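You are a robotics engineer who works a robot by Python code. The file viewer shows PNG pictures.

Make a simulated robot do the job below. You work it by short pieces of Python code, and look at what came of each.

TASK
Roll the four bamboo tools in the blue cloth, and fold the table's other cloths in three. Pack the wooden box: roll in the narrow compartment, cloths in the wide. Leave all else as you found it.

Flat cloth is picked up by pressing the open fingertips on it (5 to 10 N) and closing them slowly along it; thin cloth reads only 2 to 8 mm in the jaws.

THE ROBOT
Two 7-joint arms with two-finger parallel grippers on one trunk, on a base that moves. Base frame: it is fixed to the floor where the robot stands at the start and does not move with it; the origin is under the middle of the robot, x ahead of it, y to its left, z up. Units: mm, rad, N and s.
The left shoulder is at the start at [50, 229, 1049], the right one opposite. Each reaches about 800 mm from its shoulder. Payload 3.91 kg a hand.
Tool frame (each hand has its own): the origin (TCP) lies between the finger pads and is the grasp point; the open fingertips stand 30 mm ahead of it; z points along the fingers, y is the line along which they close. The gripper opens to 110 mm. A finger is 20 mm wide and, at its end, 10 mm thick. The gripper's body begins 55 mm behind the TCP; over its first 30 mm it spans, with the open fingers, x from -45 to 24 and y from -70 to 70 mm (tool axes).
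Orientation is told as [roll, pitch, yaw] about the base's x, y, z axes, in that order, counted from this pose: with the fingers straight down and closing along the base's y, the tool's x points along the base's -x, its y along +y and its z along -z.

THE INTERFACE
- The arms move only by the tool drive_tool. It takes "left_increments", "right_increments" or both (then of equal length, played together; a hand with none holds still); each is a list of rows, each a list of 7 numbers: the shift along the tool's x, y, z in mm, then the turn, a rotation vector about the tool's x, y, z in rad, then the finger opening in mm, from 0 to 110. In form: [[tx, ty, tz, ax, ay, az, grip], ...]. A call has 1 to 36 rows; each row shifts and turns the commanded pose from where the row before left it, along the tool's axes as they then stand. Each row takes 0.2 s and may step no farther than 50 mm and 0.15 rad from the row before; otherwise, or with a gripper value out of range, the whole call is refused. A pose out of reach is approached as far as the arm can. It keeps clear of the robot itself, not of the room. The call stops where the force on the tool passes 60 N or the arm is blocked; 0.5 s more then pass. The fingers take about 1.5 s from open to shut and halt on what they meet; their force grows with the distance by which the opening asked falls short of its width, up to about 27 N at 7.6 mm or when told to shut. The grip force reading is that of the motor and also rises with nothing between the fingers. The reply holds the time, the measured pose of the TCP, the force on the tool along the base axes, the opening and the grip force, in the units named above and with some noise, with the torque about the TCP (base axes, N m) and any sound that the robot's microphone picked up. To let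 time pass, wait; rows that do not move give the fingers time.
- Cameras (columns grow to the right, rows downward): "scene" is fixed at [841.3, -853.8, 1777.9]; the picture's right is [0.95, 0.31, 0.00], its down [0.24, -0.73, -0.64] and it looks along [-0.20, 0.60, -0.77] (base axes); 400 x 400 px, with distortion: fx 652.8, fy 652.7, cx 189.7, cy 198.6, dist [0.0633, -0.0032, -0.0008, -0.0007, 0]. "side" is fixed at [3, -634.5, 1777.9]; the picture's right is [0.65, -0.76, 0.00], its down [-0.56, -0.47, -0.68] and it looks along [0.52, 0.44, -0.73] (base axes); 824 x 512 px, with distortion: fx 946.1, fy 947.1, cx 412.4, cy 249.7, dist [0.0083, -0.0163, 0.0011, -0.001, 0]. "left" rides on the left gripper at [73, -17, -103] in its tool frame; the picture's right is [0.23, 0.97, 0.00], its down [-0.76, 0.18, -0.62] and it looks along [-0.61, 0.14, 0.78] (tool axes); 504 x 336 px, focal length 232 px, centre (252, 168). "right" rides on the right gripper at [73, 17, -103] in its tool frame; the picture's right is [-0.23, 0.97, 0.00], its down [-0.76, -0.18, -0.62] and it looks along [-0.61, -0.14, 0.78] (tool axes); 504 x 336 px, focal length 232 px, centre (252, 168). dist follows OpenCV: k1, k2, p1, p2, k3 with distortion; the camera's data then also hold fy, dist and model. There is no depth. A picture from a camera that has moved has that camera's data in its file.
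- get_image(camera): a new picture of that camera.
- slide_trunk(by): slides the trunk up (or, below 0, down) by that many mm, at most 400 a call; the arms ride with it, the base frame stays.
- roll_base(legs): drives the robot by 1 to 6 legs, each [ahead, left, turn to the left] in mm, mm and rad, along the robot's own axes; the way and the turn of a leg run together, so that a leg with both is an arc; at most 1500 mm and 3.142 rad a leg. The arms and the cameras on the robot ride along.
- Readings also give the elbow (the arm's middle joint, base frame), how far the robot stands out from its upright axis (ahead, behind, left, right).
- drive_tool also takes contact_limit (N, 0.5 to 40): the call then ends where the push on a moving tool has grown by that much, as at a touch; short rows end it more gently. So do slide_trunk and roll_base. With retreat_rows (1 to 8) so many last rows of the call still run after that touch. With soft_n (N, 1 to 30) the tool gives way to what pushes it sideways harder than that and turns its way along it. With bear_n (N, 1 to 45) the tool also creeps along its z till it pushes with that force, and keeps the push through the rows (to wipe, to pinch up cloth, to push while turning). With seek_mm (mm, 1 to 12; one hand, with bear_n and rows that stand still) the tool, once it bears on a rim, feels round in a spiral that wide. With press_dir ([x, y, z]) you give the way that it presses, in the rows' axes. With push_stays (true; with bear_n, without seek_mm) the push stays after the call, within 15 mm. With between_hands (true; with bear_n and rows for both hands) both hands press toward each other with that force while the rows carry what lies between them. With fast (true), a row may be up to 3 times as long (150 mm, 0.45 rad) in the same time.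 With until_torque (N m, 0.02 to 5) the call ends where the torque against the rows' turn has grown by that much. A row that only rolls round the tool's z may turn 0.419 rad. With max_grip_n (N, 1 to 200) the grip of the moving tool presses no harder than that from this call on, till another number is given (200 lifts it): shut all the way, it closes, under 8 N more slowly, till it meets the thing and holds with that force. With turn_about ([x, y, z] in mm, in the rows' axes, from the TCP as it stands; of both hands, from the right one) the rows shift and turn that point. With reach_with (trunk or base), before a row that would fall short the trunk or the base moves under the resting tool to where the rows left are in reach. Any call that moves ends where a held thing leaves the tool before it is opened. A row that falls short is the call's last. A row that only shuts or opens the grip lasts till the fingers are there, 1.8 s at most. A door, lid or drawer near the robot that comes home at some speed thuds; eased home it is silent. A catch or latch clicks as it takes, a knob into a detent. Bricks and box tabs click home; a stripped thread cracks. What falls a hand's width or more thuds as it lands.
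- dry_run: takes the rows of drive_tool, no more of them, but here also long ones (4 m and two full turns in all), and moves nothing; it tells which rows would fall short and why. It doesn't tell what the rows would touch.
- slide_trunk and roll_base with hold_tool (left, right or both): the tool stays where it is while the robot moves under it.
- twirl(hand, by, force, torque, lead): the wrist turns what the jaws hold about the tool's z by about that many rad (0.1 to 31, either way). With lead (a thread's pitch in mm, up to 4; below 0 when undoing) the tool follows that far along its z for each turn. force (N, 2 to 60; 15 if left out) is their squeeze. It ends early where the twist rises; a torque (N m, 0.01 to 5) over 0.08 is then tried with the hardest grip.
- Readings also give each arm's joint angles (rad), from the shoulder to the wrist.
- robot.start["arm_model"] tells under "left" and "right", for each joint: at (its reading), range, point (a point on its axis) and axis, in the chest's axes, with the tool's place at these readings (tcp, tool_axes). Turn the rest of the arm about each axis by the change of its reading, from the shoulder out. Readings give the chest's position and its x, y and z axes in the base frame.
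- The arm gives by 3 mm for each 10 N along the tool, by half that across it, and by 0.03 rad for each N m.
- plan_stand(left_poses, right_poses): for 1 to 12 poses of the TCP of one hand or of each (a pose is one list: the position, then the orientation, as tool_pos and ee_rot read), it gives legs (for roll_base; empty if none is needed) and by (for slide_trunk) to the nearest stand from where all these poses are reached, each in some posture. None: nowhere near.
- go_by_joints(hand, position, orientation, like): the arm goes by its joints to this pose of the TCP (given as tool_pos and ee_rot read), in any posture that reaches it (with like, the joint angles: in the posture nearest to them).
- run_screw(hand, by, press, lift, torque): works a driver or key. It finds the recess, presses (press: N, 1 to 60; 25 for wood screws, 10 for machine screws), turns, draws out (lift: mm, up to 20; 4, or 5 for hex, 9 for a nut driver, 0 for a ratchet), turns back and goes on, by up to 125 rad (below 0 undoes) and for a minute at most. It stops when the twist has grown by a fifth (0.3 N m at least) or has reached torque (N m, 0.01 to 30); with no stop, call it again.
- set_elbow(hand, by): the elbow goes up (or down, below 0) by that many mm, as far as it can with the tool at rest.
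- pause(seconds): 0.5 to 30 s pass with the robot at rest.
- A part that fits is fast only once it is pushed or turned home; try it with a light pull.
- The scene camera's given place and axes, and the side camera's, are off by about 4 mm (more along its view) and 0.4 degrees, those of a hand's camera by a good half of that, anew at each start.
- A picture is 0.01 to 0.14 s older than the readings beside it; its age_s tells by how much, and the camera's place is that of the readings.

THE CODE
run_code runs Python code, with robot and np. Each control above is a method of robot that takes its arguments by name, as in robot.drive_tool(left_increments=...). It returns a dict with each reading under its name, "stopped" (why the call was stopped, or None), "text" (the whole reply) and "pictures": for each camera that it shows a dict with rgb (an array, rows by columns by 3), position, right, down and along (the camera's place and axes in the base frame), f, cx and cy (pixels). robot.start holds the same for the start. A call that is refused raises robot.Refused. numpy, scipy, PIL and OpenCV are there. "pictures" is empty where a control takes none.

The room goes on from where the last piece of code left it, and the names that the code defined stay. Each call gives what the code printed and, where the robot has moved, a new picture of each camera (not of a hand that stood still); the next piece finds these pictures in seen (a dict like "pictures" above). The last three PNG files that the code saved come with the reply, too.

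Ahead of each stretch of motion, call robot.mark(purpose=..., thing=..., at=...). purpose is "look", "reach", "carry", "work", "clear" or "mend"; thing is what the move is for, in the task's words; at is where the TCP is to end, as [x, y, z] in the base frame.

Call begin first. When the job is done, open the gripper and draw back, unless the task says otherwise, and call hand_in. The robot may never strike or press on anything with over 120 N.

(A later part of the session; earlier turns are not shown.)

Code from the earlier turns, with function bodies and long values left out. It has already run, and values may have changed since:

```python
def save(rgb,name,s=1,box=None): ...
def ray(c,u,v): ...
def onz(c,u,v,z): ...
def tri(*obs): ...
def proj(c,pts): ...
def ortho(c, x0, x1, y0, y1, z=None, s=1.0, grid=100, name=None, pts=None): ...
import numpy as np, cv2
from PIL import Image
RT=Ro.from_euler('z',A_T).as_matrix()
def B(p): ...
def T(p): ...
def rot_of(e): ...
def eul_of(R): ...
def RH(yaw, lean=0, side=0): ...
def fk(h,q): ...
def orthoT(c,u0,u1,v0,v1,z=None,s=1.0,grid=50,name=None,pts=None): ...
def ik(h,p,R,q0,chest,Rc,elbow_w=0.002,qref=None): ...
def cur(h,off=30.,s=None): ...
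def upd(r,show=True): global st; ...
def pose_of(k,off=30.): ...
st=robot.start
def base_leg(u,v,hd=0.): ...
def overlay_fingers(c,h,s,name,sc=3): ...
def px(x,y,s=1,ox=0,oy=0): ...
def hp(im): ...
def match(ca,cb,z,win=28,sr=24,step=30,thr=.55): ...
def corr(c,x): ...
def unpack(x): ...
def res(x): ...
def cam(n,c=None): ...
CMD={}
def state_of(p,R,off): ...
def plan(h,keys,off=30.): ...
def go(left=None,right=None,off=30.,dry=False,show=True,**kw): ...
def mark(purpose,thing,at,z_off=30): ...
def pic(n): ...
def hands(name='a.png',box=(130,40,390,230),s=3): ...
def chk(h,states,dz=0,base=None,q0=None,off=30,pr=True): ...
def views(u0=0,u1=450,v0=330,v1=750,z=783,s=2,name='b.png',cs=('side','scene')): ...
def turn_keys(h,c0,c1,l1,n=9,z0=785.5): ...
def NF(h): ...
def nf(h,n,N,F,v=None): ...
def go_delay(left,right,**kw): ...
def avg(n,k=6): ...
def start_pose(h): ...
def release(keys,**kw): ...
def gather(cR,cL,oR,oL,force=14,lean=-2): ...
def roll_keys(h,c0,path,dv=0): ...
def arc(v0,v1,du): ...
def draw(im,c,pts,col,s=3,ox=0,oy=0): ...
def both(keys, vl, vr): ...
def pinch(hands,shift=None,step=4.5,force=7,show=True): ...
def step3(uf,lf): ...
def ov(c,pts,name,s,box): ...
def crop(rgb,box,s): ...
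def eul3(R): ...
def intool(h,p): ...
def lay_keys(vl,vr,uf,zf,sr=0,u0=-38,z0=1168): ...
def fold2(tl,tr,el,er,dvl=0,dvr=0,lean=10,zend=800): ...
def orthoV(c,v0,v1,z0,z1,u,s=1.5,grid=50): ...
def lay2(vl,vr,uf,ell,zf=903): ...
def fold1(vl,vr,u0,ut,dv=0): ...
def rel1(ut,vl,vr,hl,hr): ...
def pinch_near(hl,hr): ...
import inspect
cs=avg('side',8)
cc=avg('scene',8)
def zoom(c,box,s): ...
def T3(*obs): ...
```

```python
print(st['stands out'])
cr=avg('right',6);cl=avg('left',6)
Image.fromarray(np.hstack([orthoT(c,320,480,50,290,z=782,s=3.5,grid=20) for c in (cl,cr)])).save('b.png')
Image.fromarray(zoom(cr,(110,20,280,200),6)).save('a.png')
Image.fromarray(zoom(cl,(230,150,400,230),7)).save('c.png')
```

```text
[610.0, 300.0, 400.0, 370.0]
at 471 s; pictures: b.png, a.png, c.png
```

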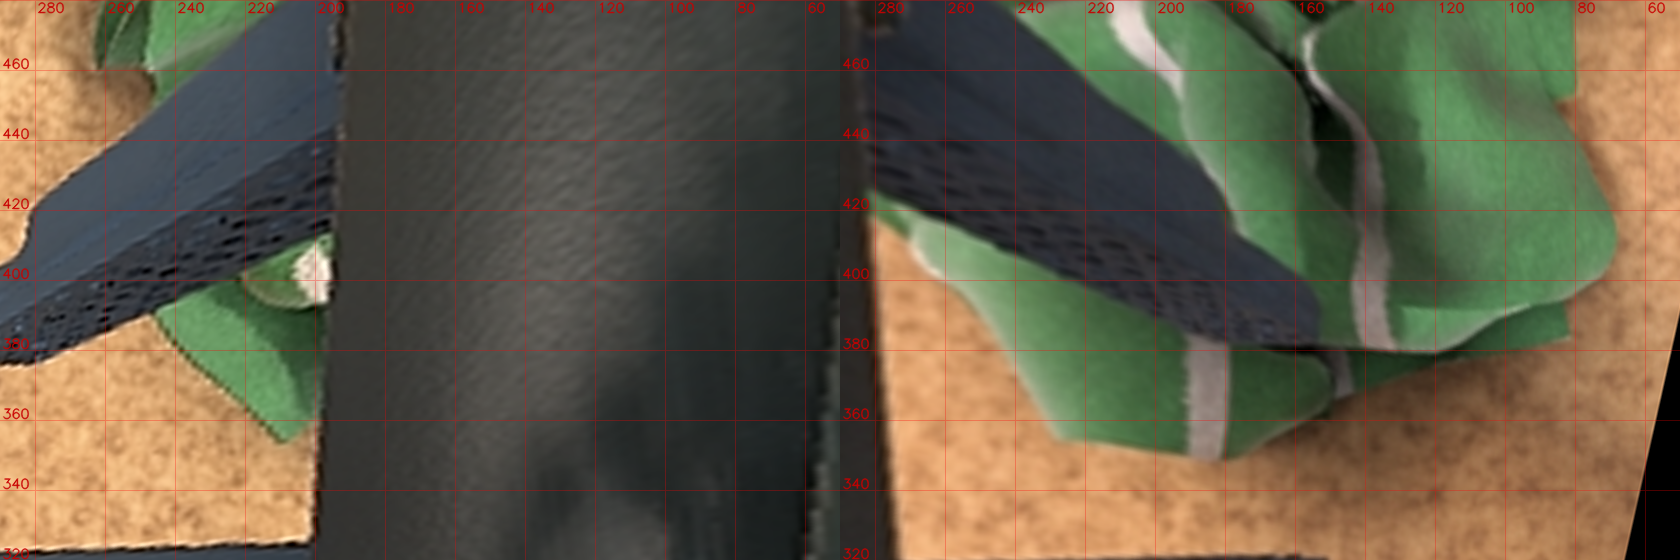

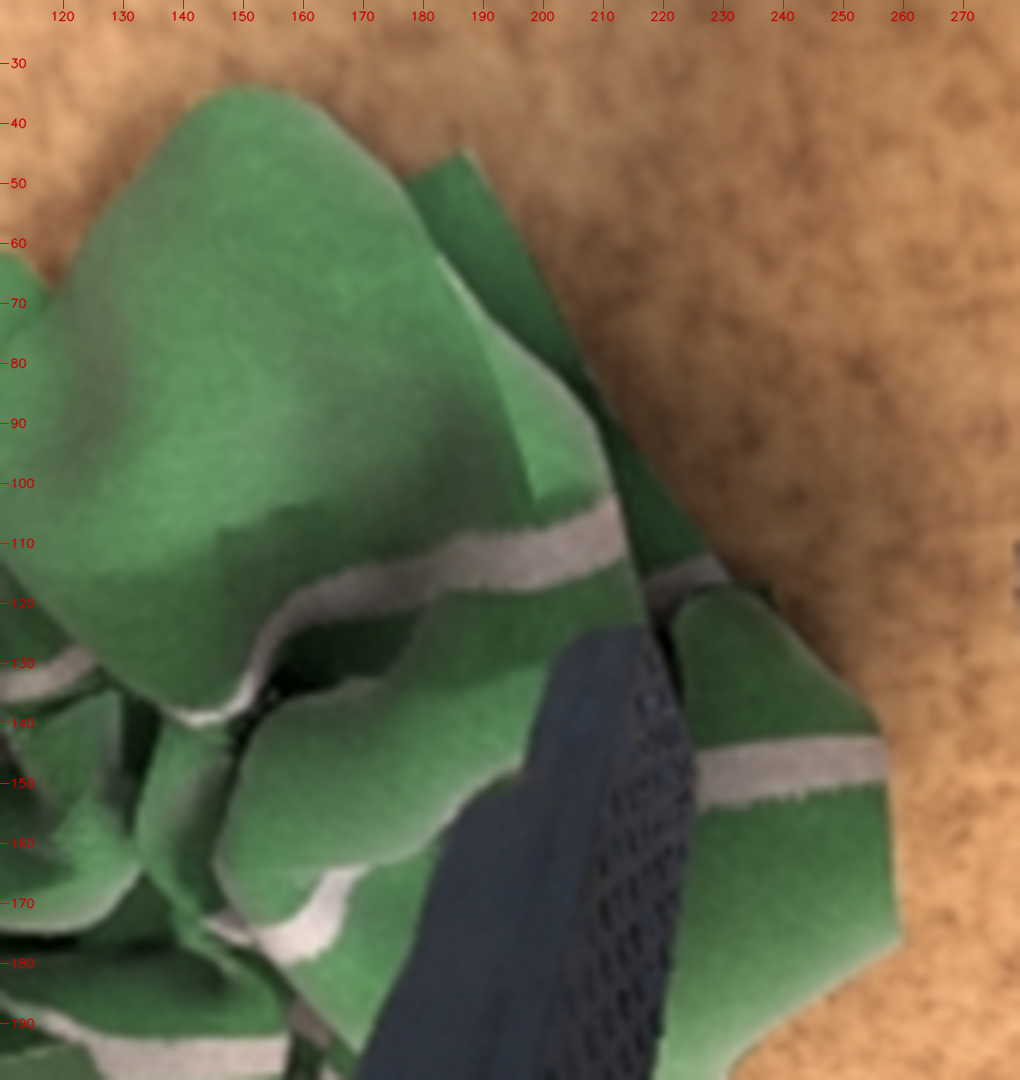

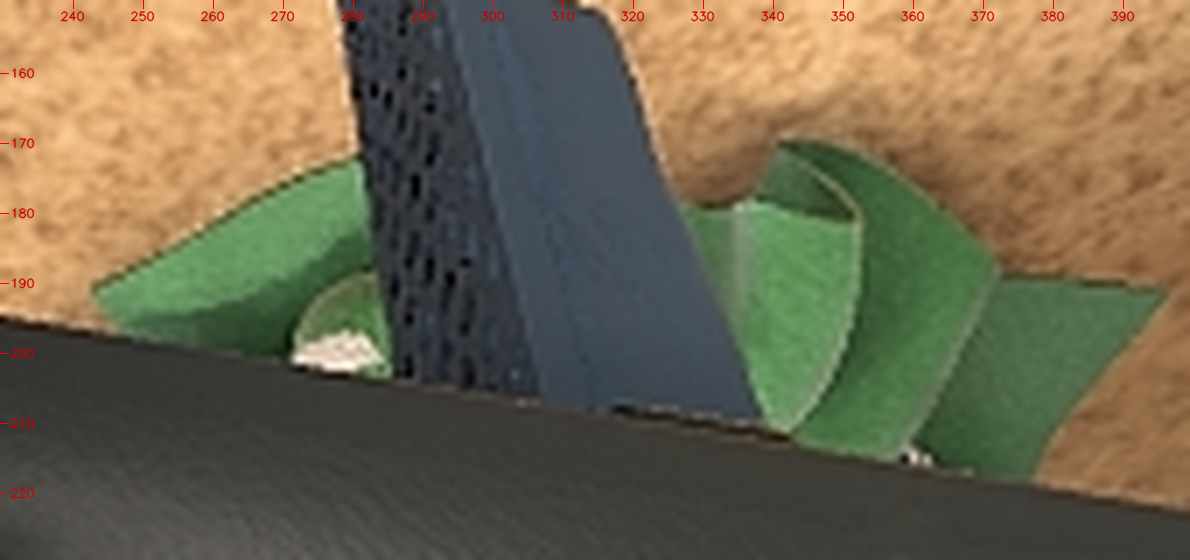

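```python
mark('reach','green cloth',[367,97,786])
go(left=[(4,[350,268,803,-90,0,0],36),(3,[361,240,790,-90,2,0],36),(2,[362,231,788,-90,2,0],36)],
   right=[(4,[338,99,803,90,0,0],36),(3,[354,97,790,90,2,0],36),(2,[367,97,788,90,2,0],36)])
hands('a.png',box=(130,40,390,230),s=3)
```

```text
l tip [362.  230.9 787.9 -89.9   1.8  -0.1  34.2] F [-0.5 -0.2  0. ] g 0.0 q [ 1.51 -0.08 -1.94  0.6   1.87 -1.34 -0.91] el [ 127.  395. 1078.]
r tip [366.5  97.3 787.9  90.    2.2   0.   37. ] F [-0.9  0.2 -0.9] g 0.1 q [ 1.56  0.17 -1.97  0.83  1.87 -1.3  -0.96] el [ 129.  -54. 1092.]
t 473.3 base [-232.  212.] -0.0 chest z 1103.1
  >> stops so far: 2
at 473 s; pictures: scene, right, left, side, a.png
```

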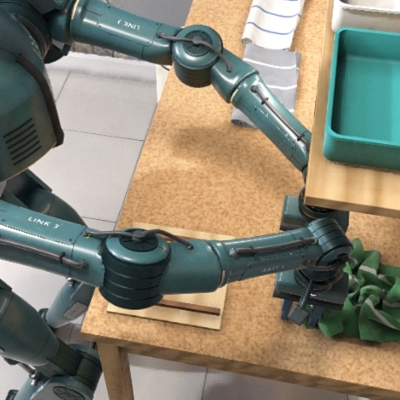

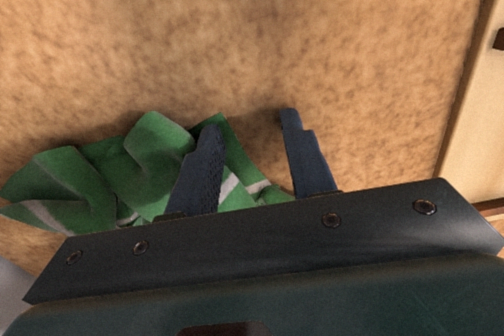

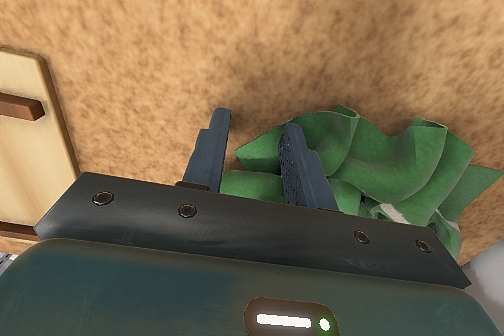

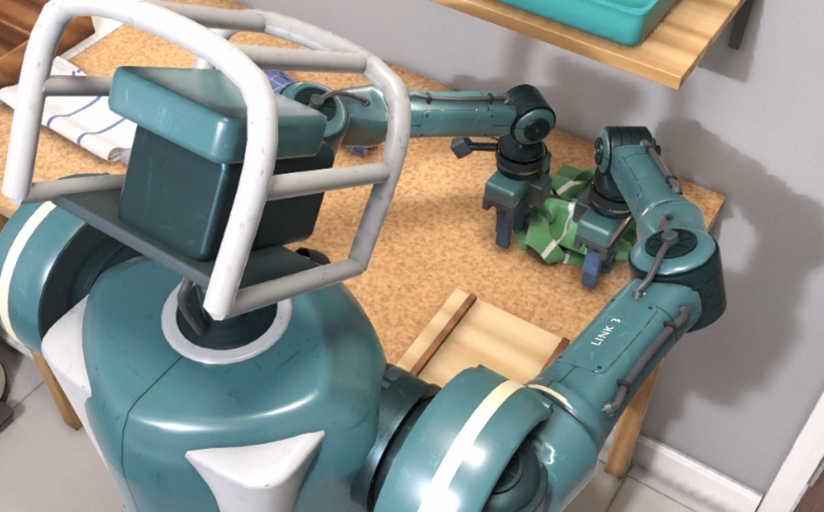

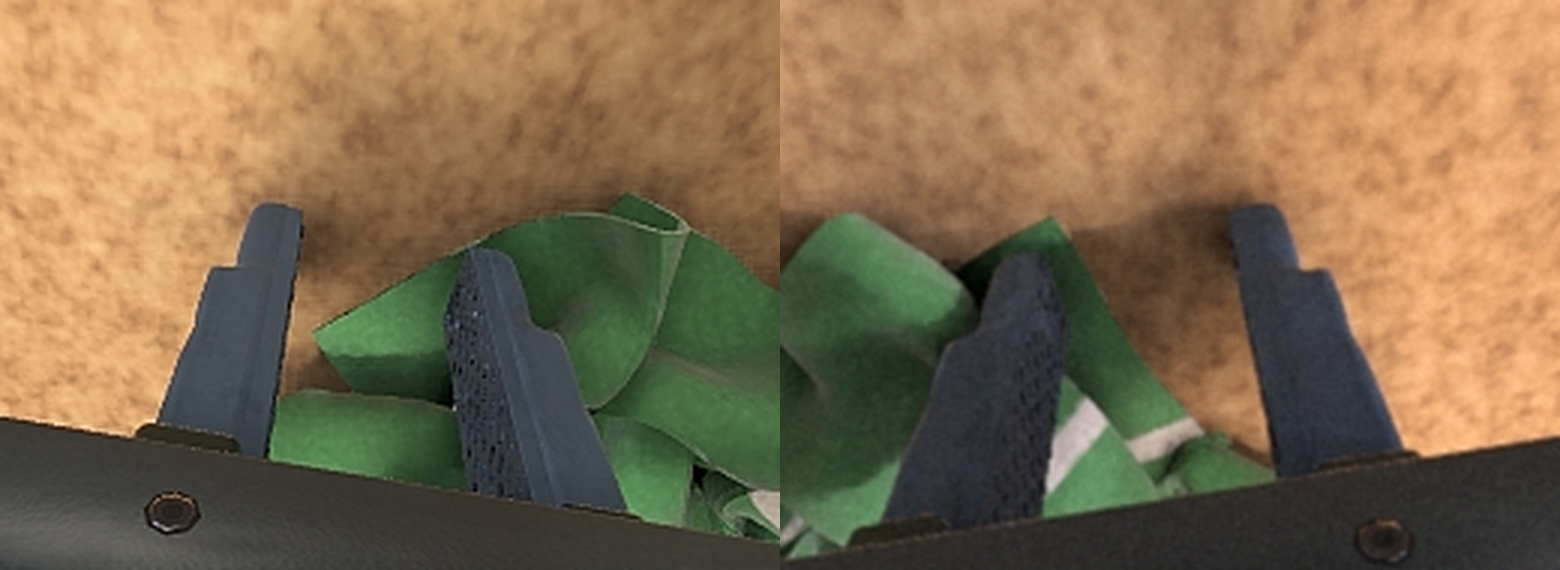

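```python
mark('work','green cloth',[315,77,784])
go(left=[(1,[362,231,785,-90,2,0],36),(2,None,36)],right=[(1,[368,97,785,90,2,0],36),(2,None,36)],bear_n=5)
zl=cur('left')[2];zr=cur('right')[2]
go(left=[(6,[322,276,zl,-90,2,0],36)],right=[(6,[313,80,zr,90,2,0],36)],bear_n=5)
hands('a.png',box=(130,40,390,230),s=3)
```

```text
l tip [361.2 230.9 784.  -89.8   1.5   0.   36.5] F [-3.5  1.   7.9] g 0.0 q [ 1.5  -0.09 -1.94  0.6   1.86 -1.33 -0.91] el [ 127.  394. 1075.]
r tip [367.9  96.7 786.4  89.9   1.8  -0.   36.5] F [-2.9 -0.8  5.3] g 0.1 q [ 1.55  0.17 -1.97  0.82  1.86 -1.3  -0.96] el [ 129.  -52. 1089.]
t 474.6 base [-232.  212.] -0.0 chest z 1103.4
  >> stops so far: 2
l tip [323.1 275.8 784.4 -90.2   1.6   0.1  37.4] F [ 0.9 -1.4  2.6] g 0.1 q [ 1.58  0.19 -1.96  1.08  1.79 -1.25 -0.72] el [ 129.  479. 1099.]
r tip [314.1  80.6 785.7  89.9   1.7  -0.2  37.4] F [1.6 0.8 2.9] g 0.4 q [ 1.62  0.37 -1.99  1.24  1.78 -1.23 -0.75] el [ 116. -115. 1109.]
t 476.3 base [-232.  212.] -0.0 chest z 1103.3
  >> stops so far: 2
at 476 s; pictures: scene, right, left, side, a.png
```

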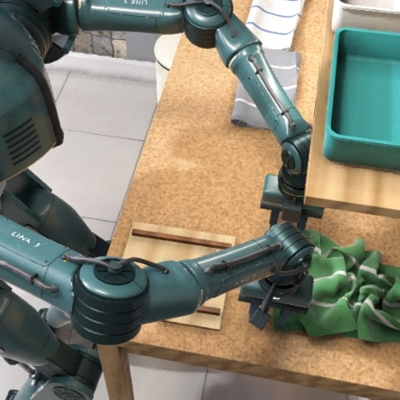

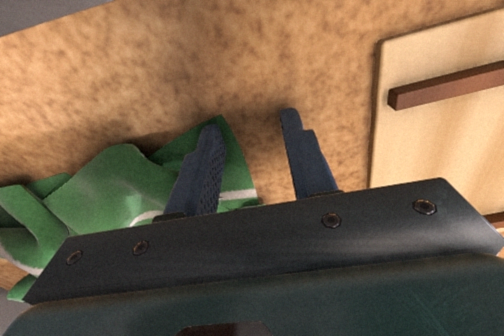

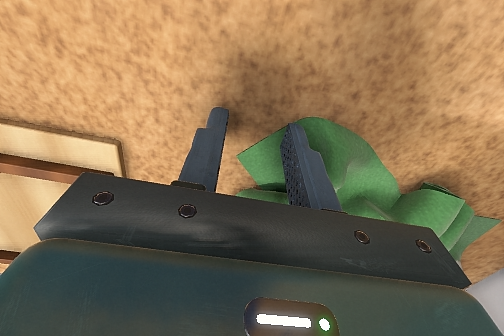

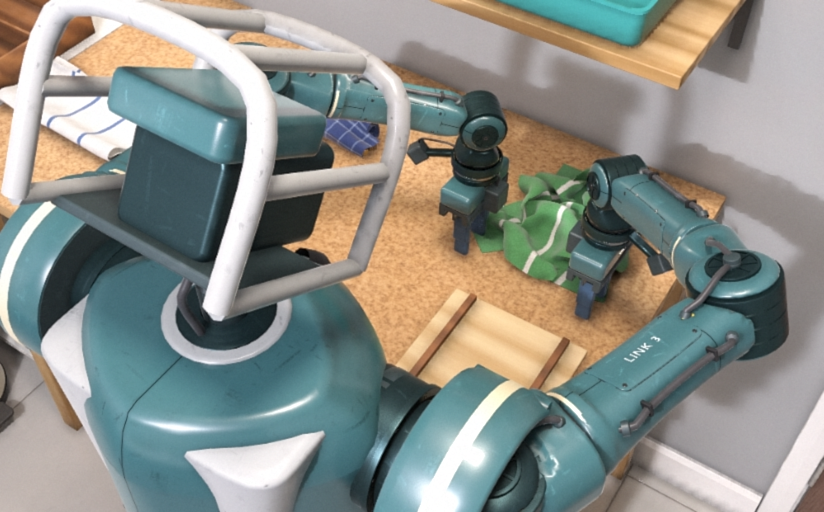

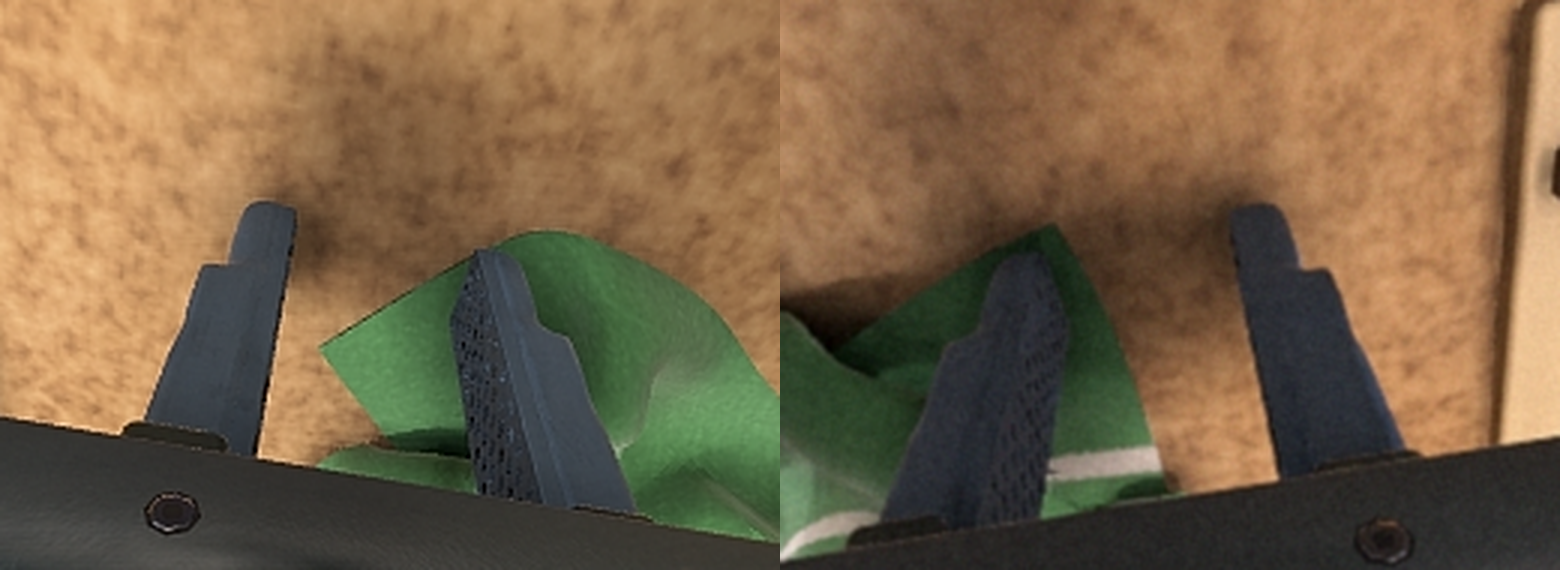

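```python
cr=avg('right',4);cl=avg('left',4)
Image.fromarray(np.hstack([orthoT(cl,280,440,180,330,z=783,s=4,grid=20),orthoT(cr,280,440,30,180,z=783,s=4,grid=20)])).save('b.png')
views(260,460,30,330,z=783,s=3,name='c.png')
```

```text
at 476 s; pictures: b.png, c.png
```

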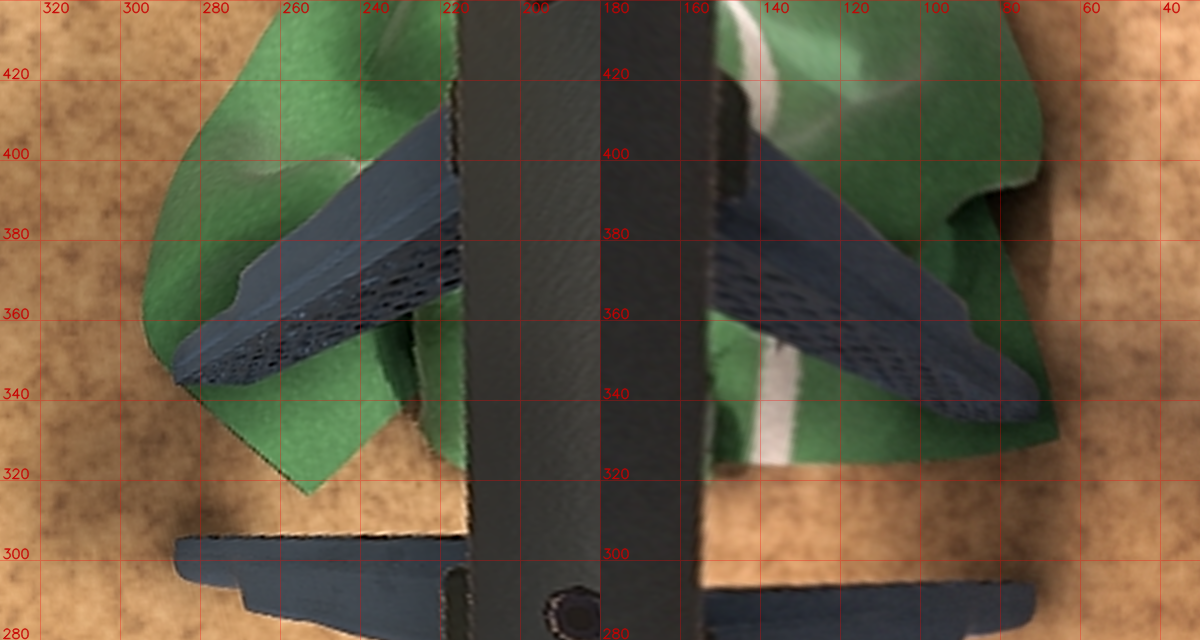

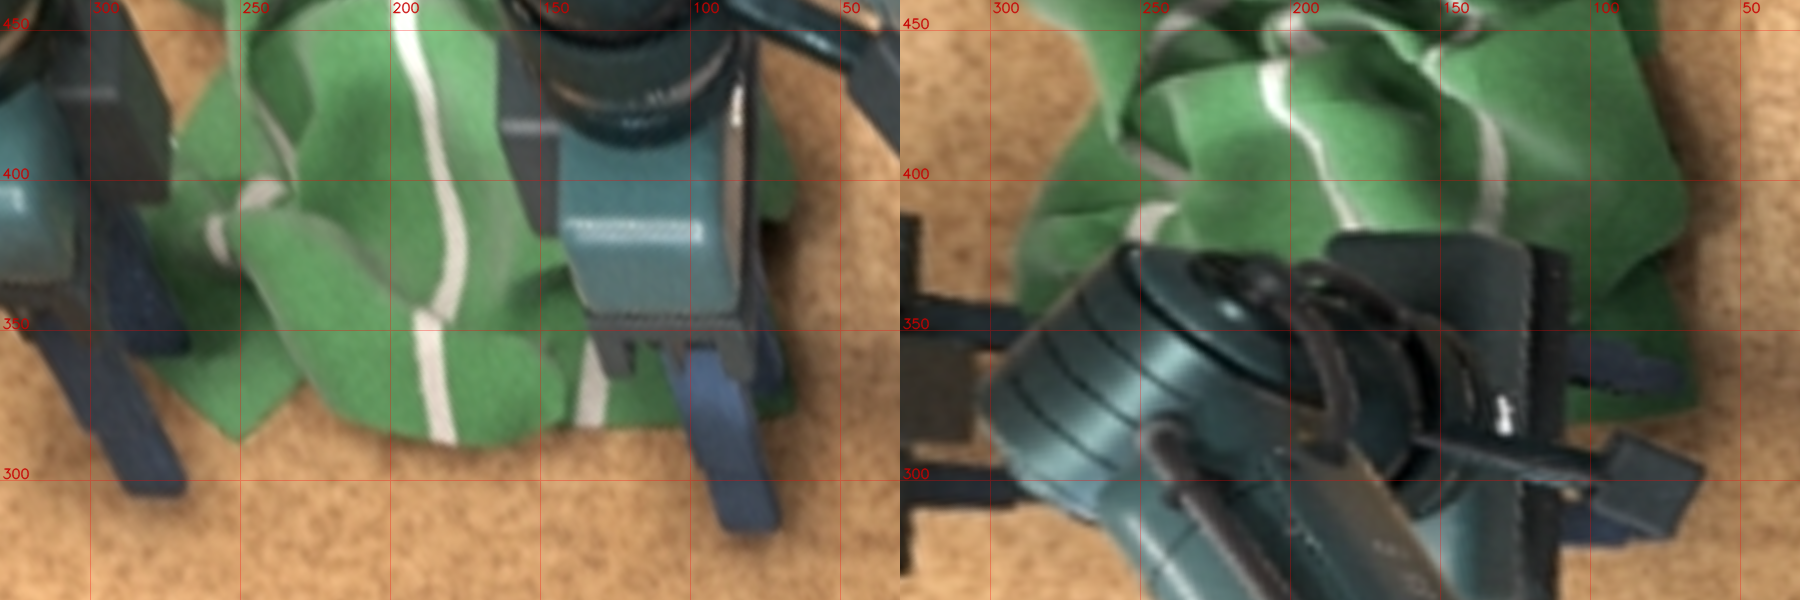

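```python
mark('reach','green cloth',[339,86,784])
L=[336,253];Rr=[339,86]
go(left=[(2,[324,274,792,-82,1,0],36),(5,[*L,791,-42,0,0],36)],right=[(2,[316,81,792,92,1,0],36),(5,[*Rr,791,101,0,0],36)],show=False)
go(left=[(1,[*L,786,-42,0,0],36),(2,None,36)],right=[(1,[*Rr,786,101,0,0],36),(2,None,36)],bear_n=7)
hands('a.png',box=(130,40,390,230),s=3)
```

```text
l tip [335.9 253.  783.1 -41.9  -0.3  -0.3  35.5] F [-0.9  1.   8.4] g 0.7 q [ 1.57  0.09 -1.98  0.97  1.81 -1.24  0.11] el [ 131.  451. 1096.]
r tip [339.3  85.5 785.  101.   -0.4   0.2  36.3] F [-3.5 -2.   9.4] g 0.0 q [ 1.58  0.32 -1.96  1.12  1.75 -1.23 -0.99] el [ 121.  -97. 1100.]
t 479.7 base [-232.  212.] -0.0 chest z 1103.4
  >> stops so far: 2
at 480 s; pictures: scene, right, left, side, a.png
```

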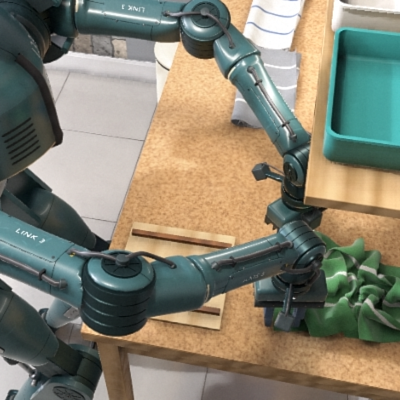

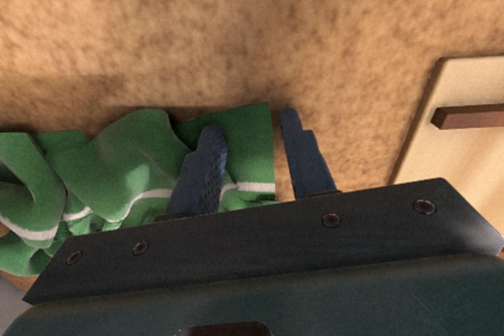

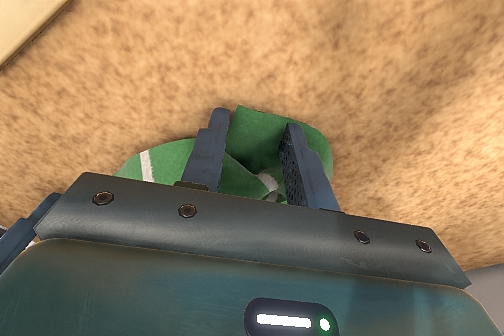

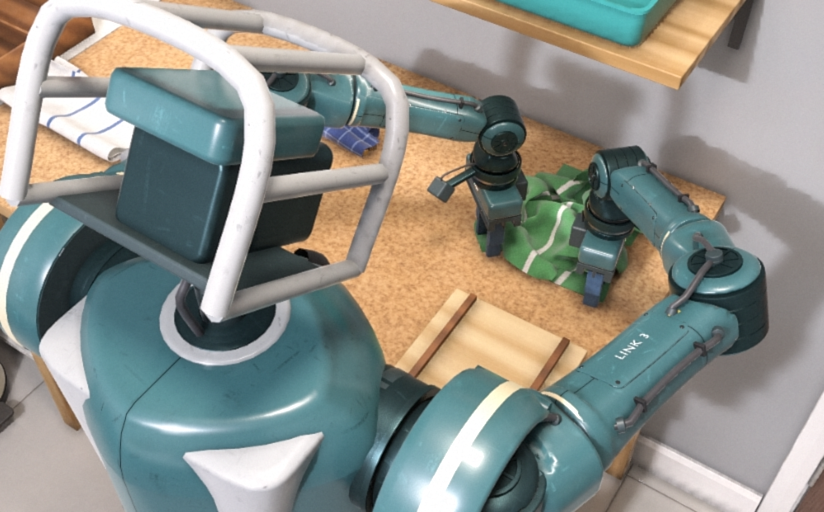

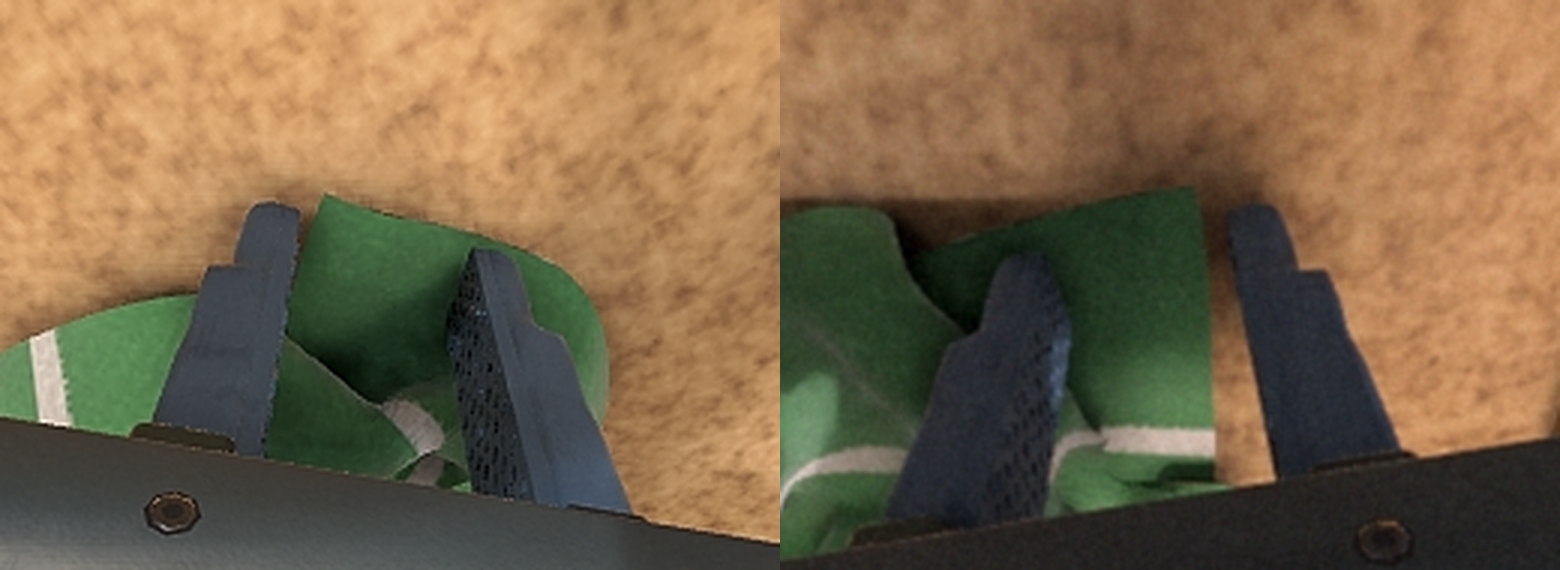

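```python
mark('work','green cloth',[349,88,784])
pinch(['left','right'],shift={'left':(4,9),'right':(10,2)})
hands('a.png',box=(130,40,390,230),s=3)
```

```text
l tip [339.5 260.3 783.3 -42.2  -0.1   0.1   2.3] F [-1.7 -2.6  7.2] g 26.7 q [ 1.57  0.11 -1.97  0.97  1.81 -1.24  0.08] el [ 131.  456. 1095.]
r tip [349.   87.5 784.9 101.   -0.2  -0.    2.5] F [-1.7 -0.3  6.3] g 21.7 q [ 1.57  0.29 -1.94  1.05  1.76 -1.25 -1.03] el [ 123.  -89. 1095.]
t 482.1 base [-232.  212.] -0.0 chest z 1103.2
  >> stops so far: 2
at 482 s; pictures: scene, right, left, side, a.png
```

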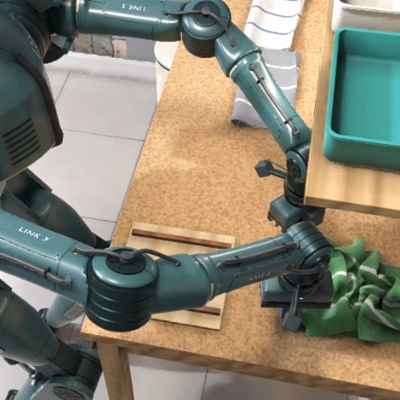

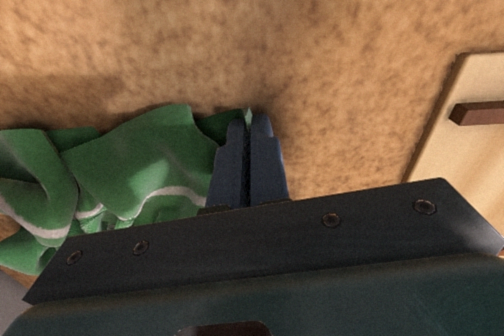

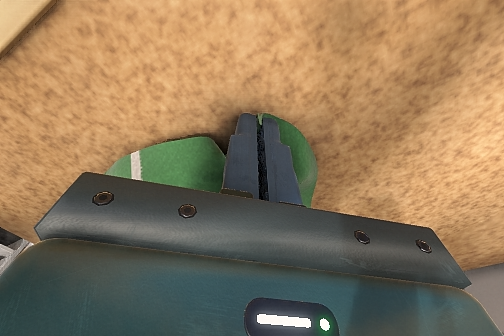

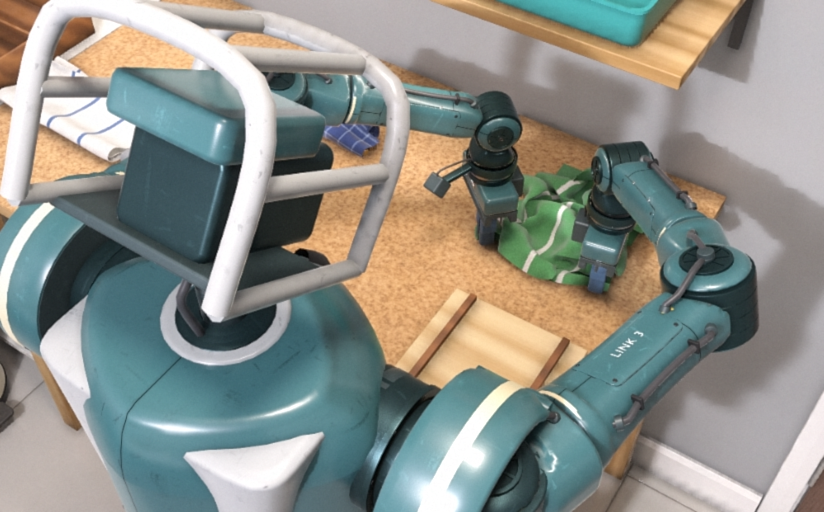

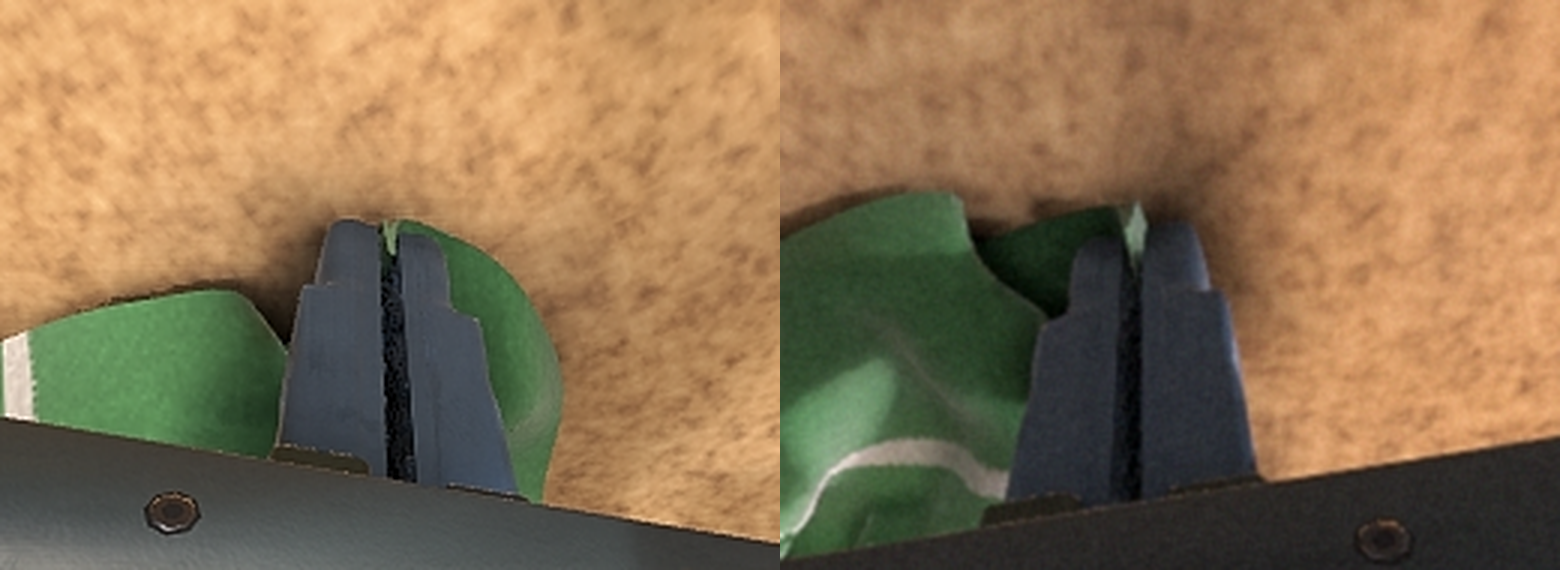

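```python
mark('carry','green cloth',[288,110,1215])
KL=[(3,[330,275,835,-58,-8,0],0),(4,[302,295,915,-82,-28,0],0),(5,[290,312,1060,-90,-40,0],0),(5,[288,322,1215,-90,-40,0],0)]
KR=[(3,[335,95,835,96,-8,0],0),(4,[302,103,915,91,-28,0],0),(5,[290,112,1060,90,-40,0],0),(5,[288,117,1215,90,-40,0],0)]
go(left=KL,right=KR,dry=True)
```

```text
19 rows, max step 36.8 0.141
every row is in reach
at 482 s; pictures: scene, side
```

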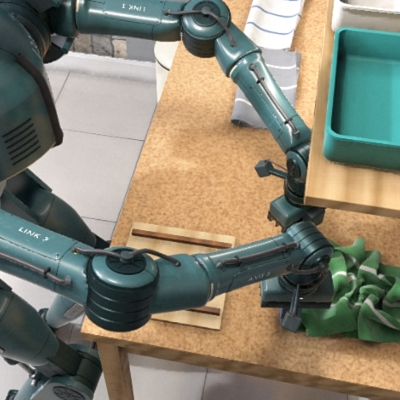

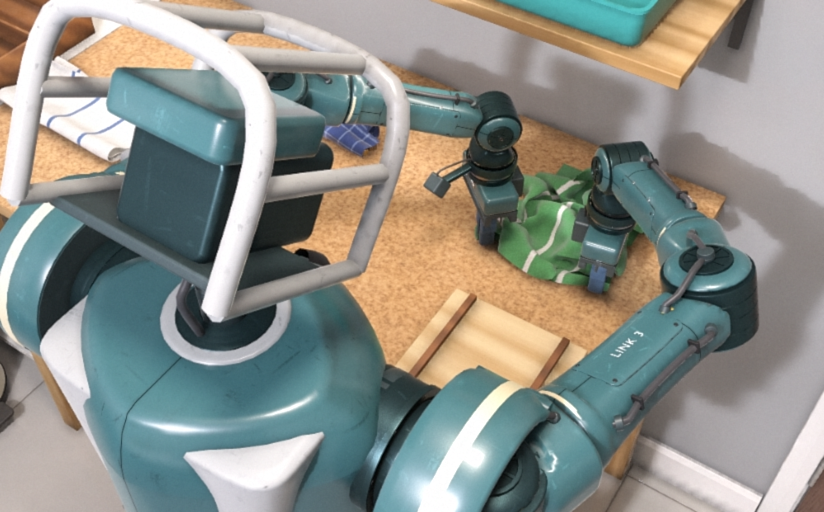

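```python
go(left=KL+[(4,[225,326,1255,-90,-27,0],0)],right=KR+[(4,[225,116,1255,90,-27,0],0)])
hands('a.png',box=(100,20,420,230),s=3)
```

```text
l tip [ 225.4  327.3 1254.   -90.2  -27.    -0.     2.5] F [ 0.3 -0.5 -1.1] g 27.0 q [ 2.52  0.49 -1.72  1.49  1.98 -1.69 -0.58] el [ -12.  567. 1332.]
r tip [ 225.1  116.3 1253.4   90.2  -27.     0.     2.5] F [ 0.   0.2 -0.6] g 21.5 q [ 2.45  0.44 -1.61  1.47  1.92 -1.74 -0.52] el [   6. -130. 1326.]
t 487.3 base [-232.  212.] -0.0 chest z 1103.2
  >> stops so far: 2
at 488 s; pictures: scene, right, left, side, a.png
```

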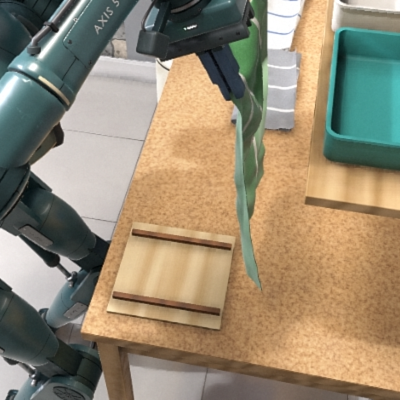

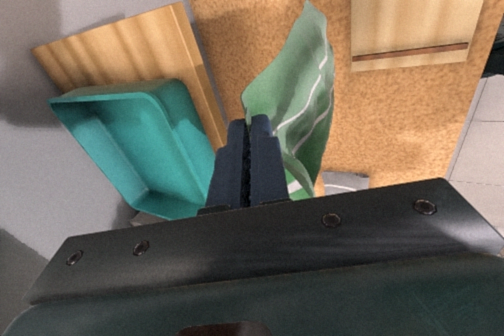

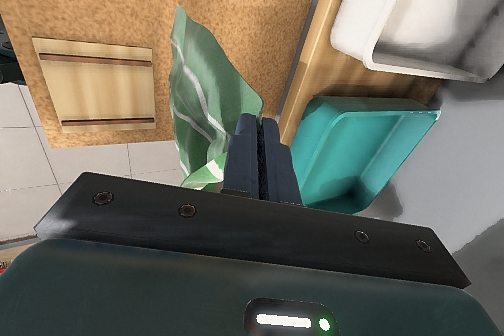

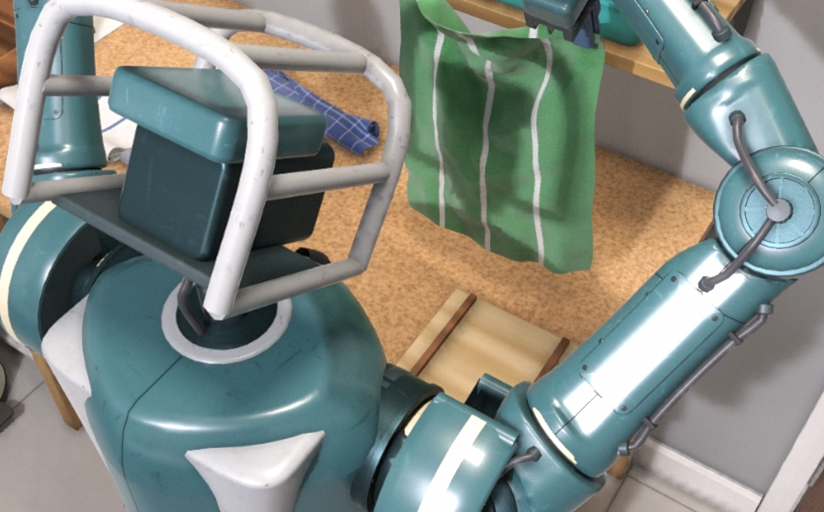

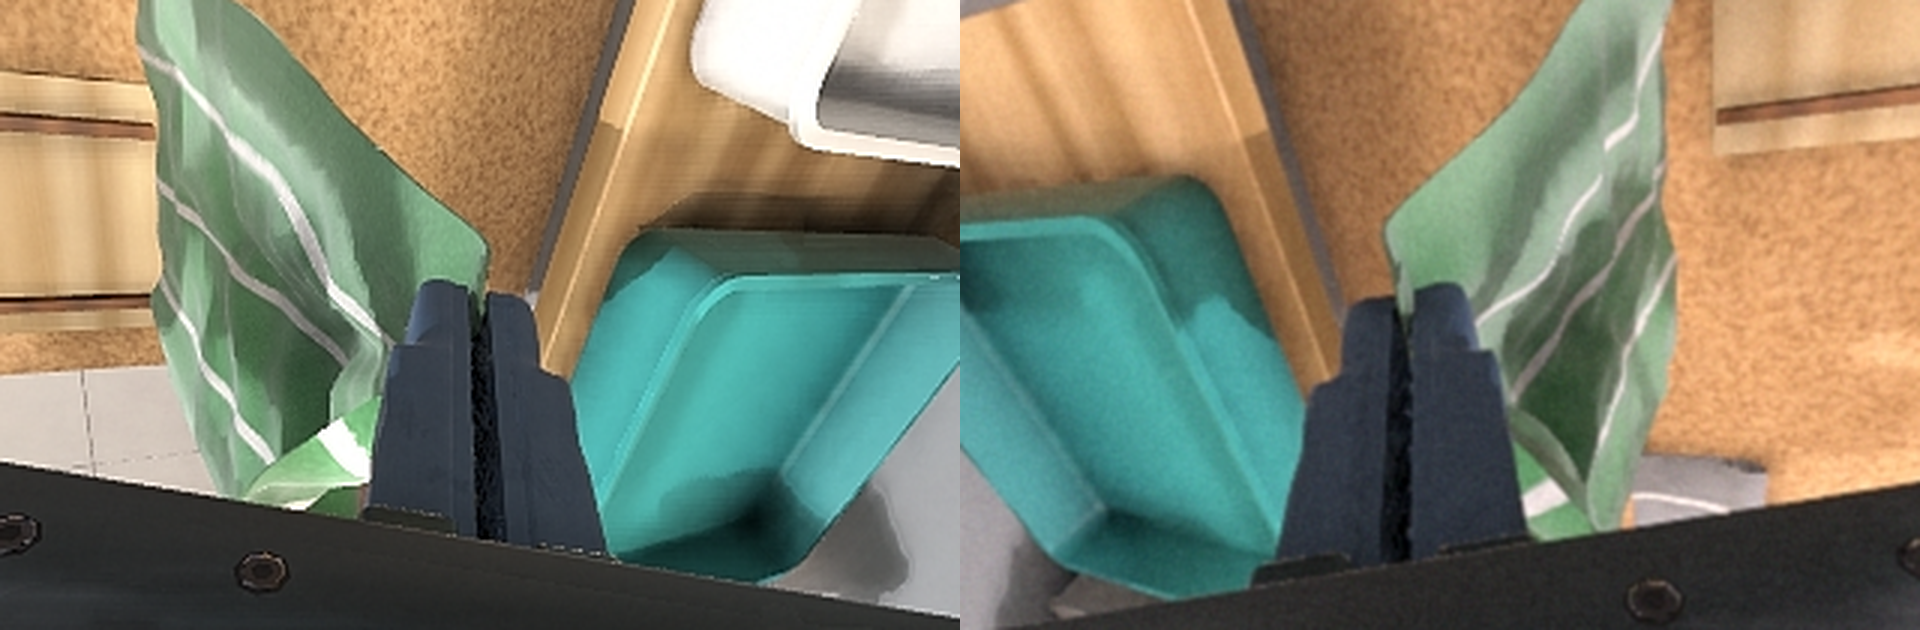

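```python
cs=avg('side',4);cc=avg('scene',4);cl=pic('left');cr=pic('right')
print('BR',T3((cs,591,269),(cc,262,289),(cr,308,2)))
print('BL',T3((cs,408,202),(cl,180,5)))
Image.fromarray(orthoV(cs,40,420,790,1290,240,2)).save('b.png')
```

```text
BR (array([296.6,  86.9, 867.2]), array([4.6, 2.7, 4.9]))
BL (array([269.6, 345. , 870. ]), array([3.8, 3.8]))
at 491 s; pictures: b.png
```

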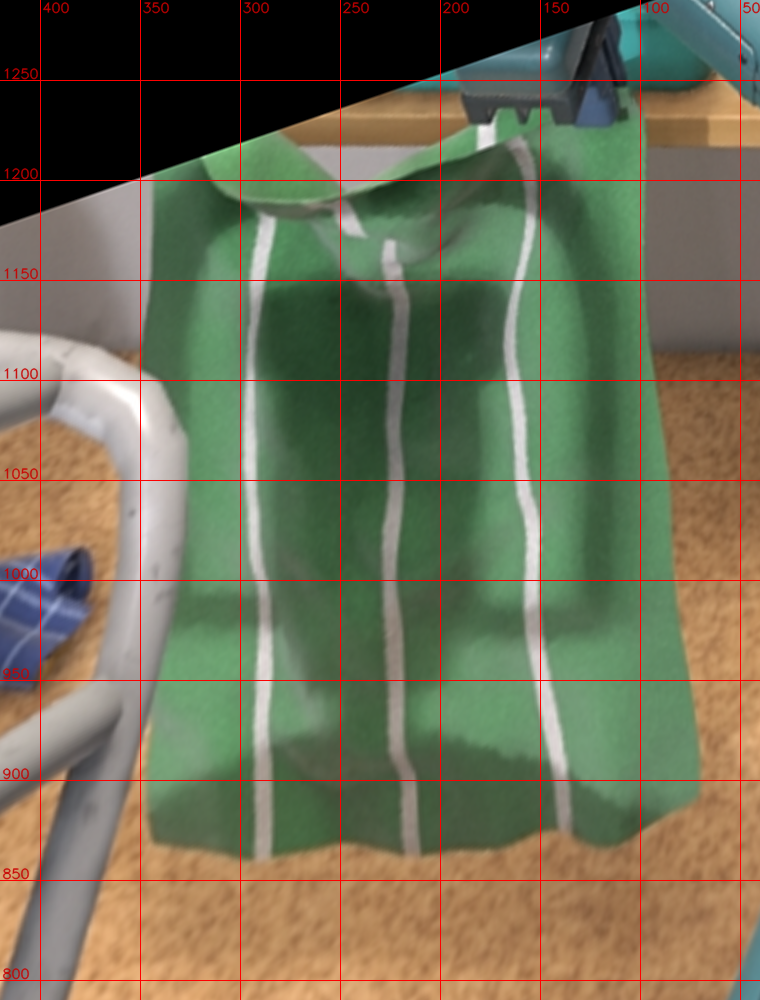

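```python
mark('carry','green cloth',[197,302,1254])
upd(robot.roll_base(legs=[base_leg(-260,397,0)]));CMD.clear()
vl,vr=513,283
go(**lay2(vl,vr,360,392),dry=True)
```

```text
l tip [ 197.3  512.9 1254.2  -90.2  -27.1   -0.     2.5] F [-0.5 -0.2 -1. ] g 26.7 q [ 2.52  0.49 -1.72  1.49  1.98 -1.69 -0.58] el [ -40.  753. 1332.]
r tip [ 196.6  301.9 1253.7   90.1  -27.     0.2    2.5] F [-0.5  0.1 -0.8] g 22.3 q [ 2.45  0.44 -1.61  1.47  1.92 -1.74 -0.52] el [ -21.   55. 1325.]
t 493.4 base [-255.  398.] -0.1 chest z 1103.4
  >> stops so far: 2
24 rows, max step 47.4 0.112
every row is in reach
at 494 s; pictures: scene, right, left, side
```

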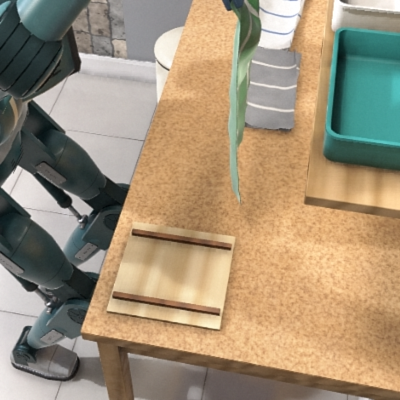

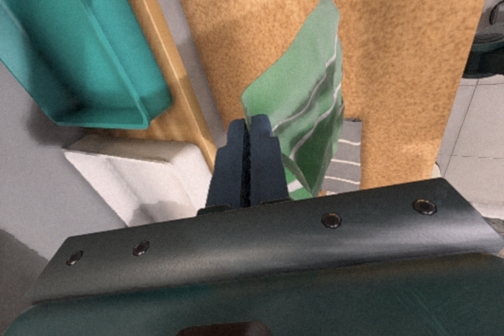

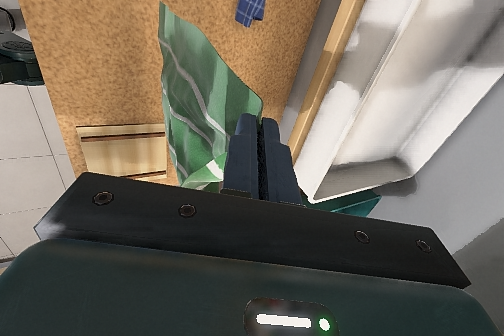

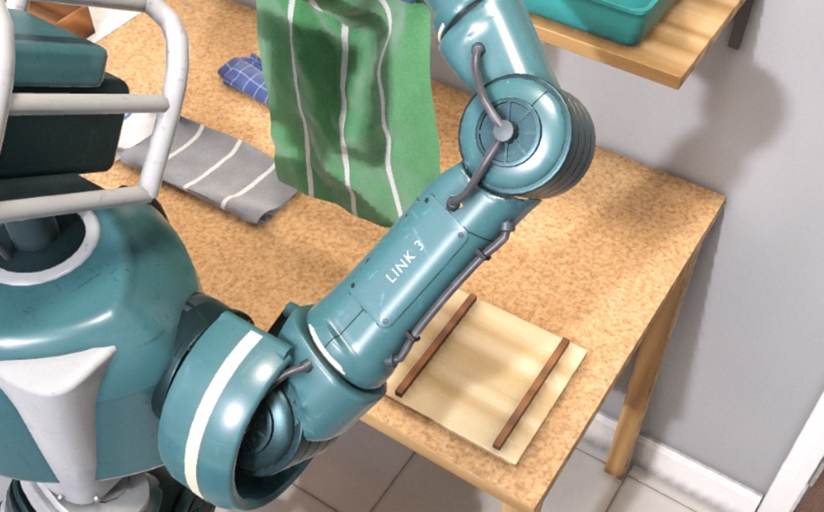

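```python
vl,vr=512,284
mark('work','green cloth',[360,vr,903])
go(**lay2(vl,vr,360,392))
views(-40,420,200,620,z=783,s=2)
```

```text
l tip [360.2 511.4 902.3 -90.1 -29.7  -0.    2.5] F [ 0.1 -0.4 -0.8] g 26.5 q [ 1.92  0.4  -2.12  1.51  1.42 -0.96 -0.38] el [  72.  730. 1193.]
r tip [361.4 284.  903.   90.  -30.   -0.    2.5] F [-0.6  0.1 -0.2] g 22.4 q [ 1.88  0.41 -2.05  1.5   1.38 -1.   -0.38] el [  73.   59. 1182.]
t 499.2 base [-255.  398.] -0.1 chest z 1103.5
  >> stops so far: 2
at 499 s; pictures: scene, right, left, side, b.png
```

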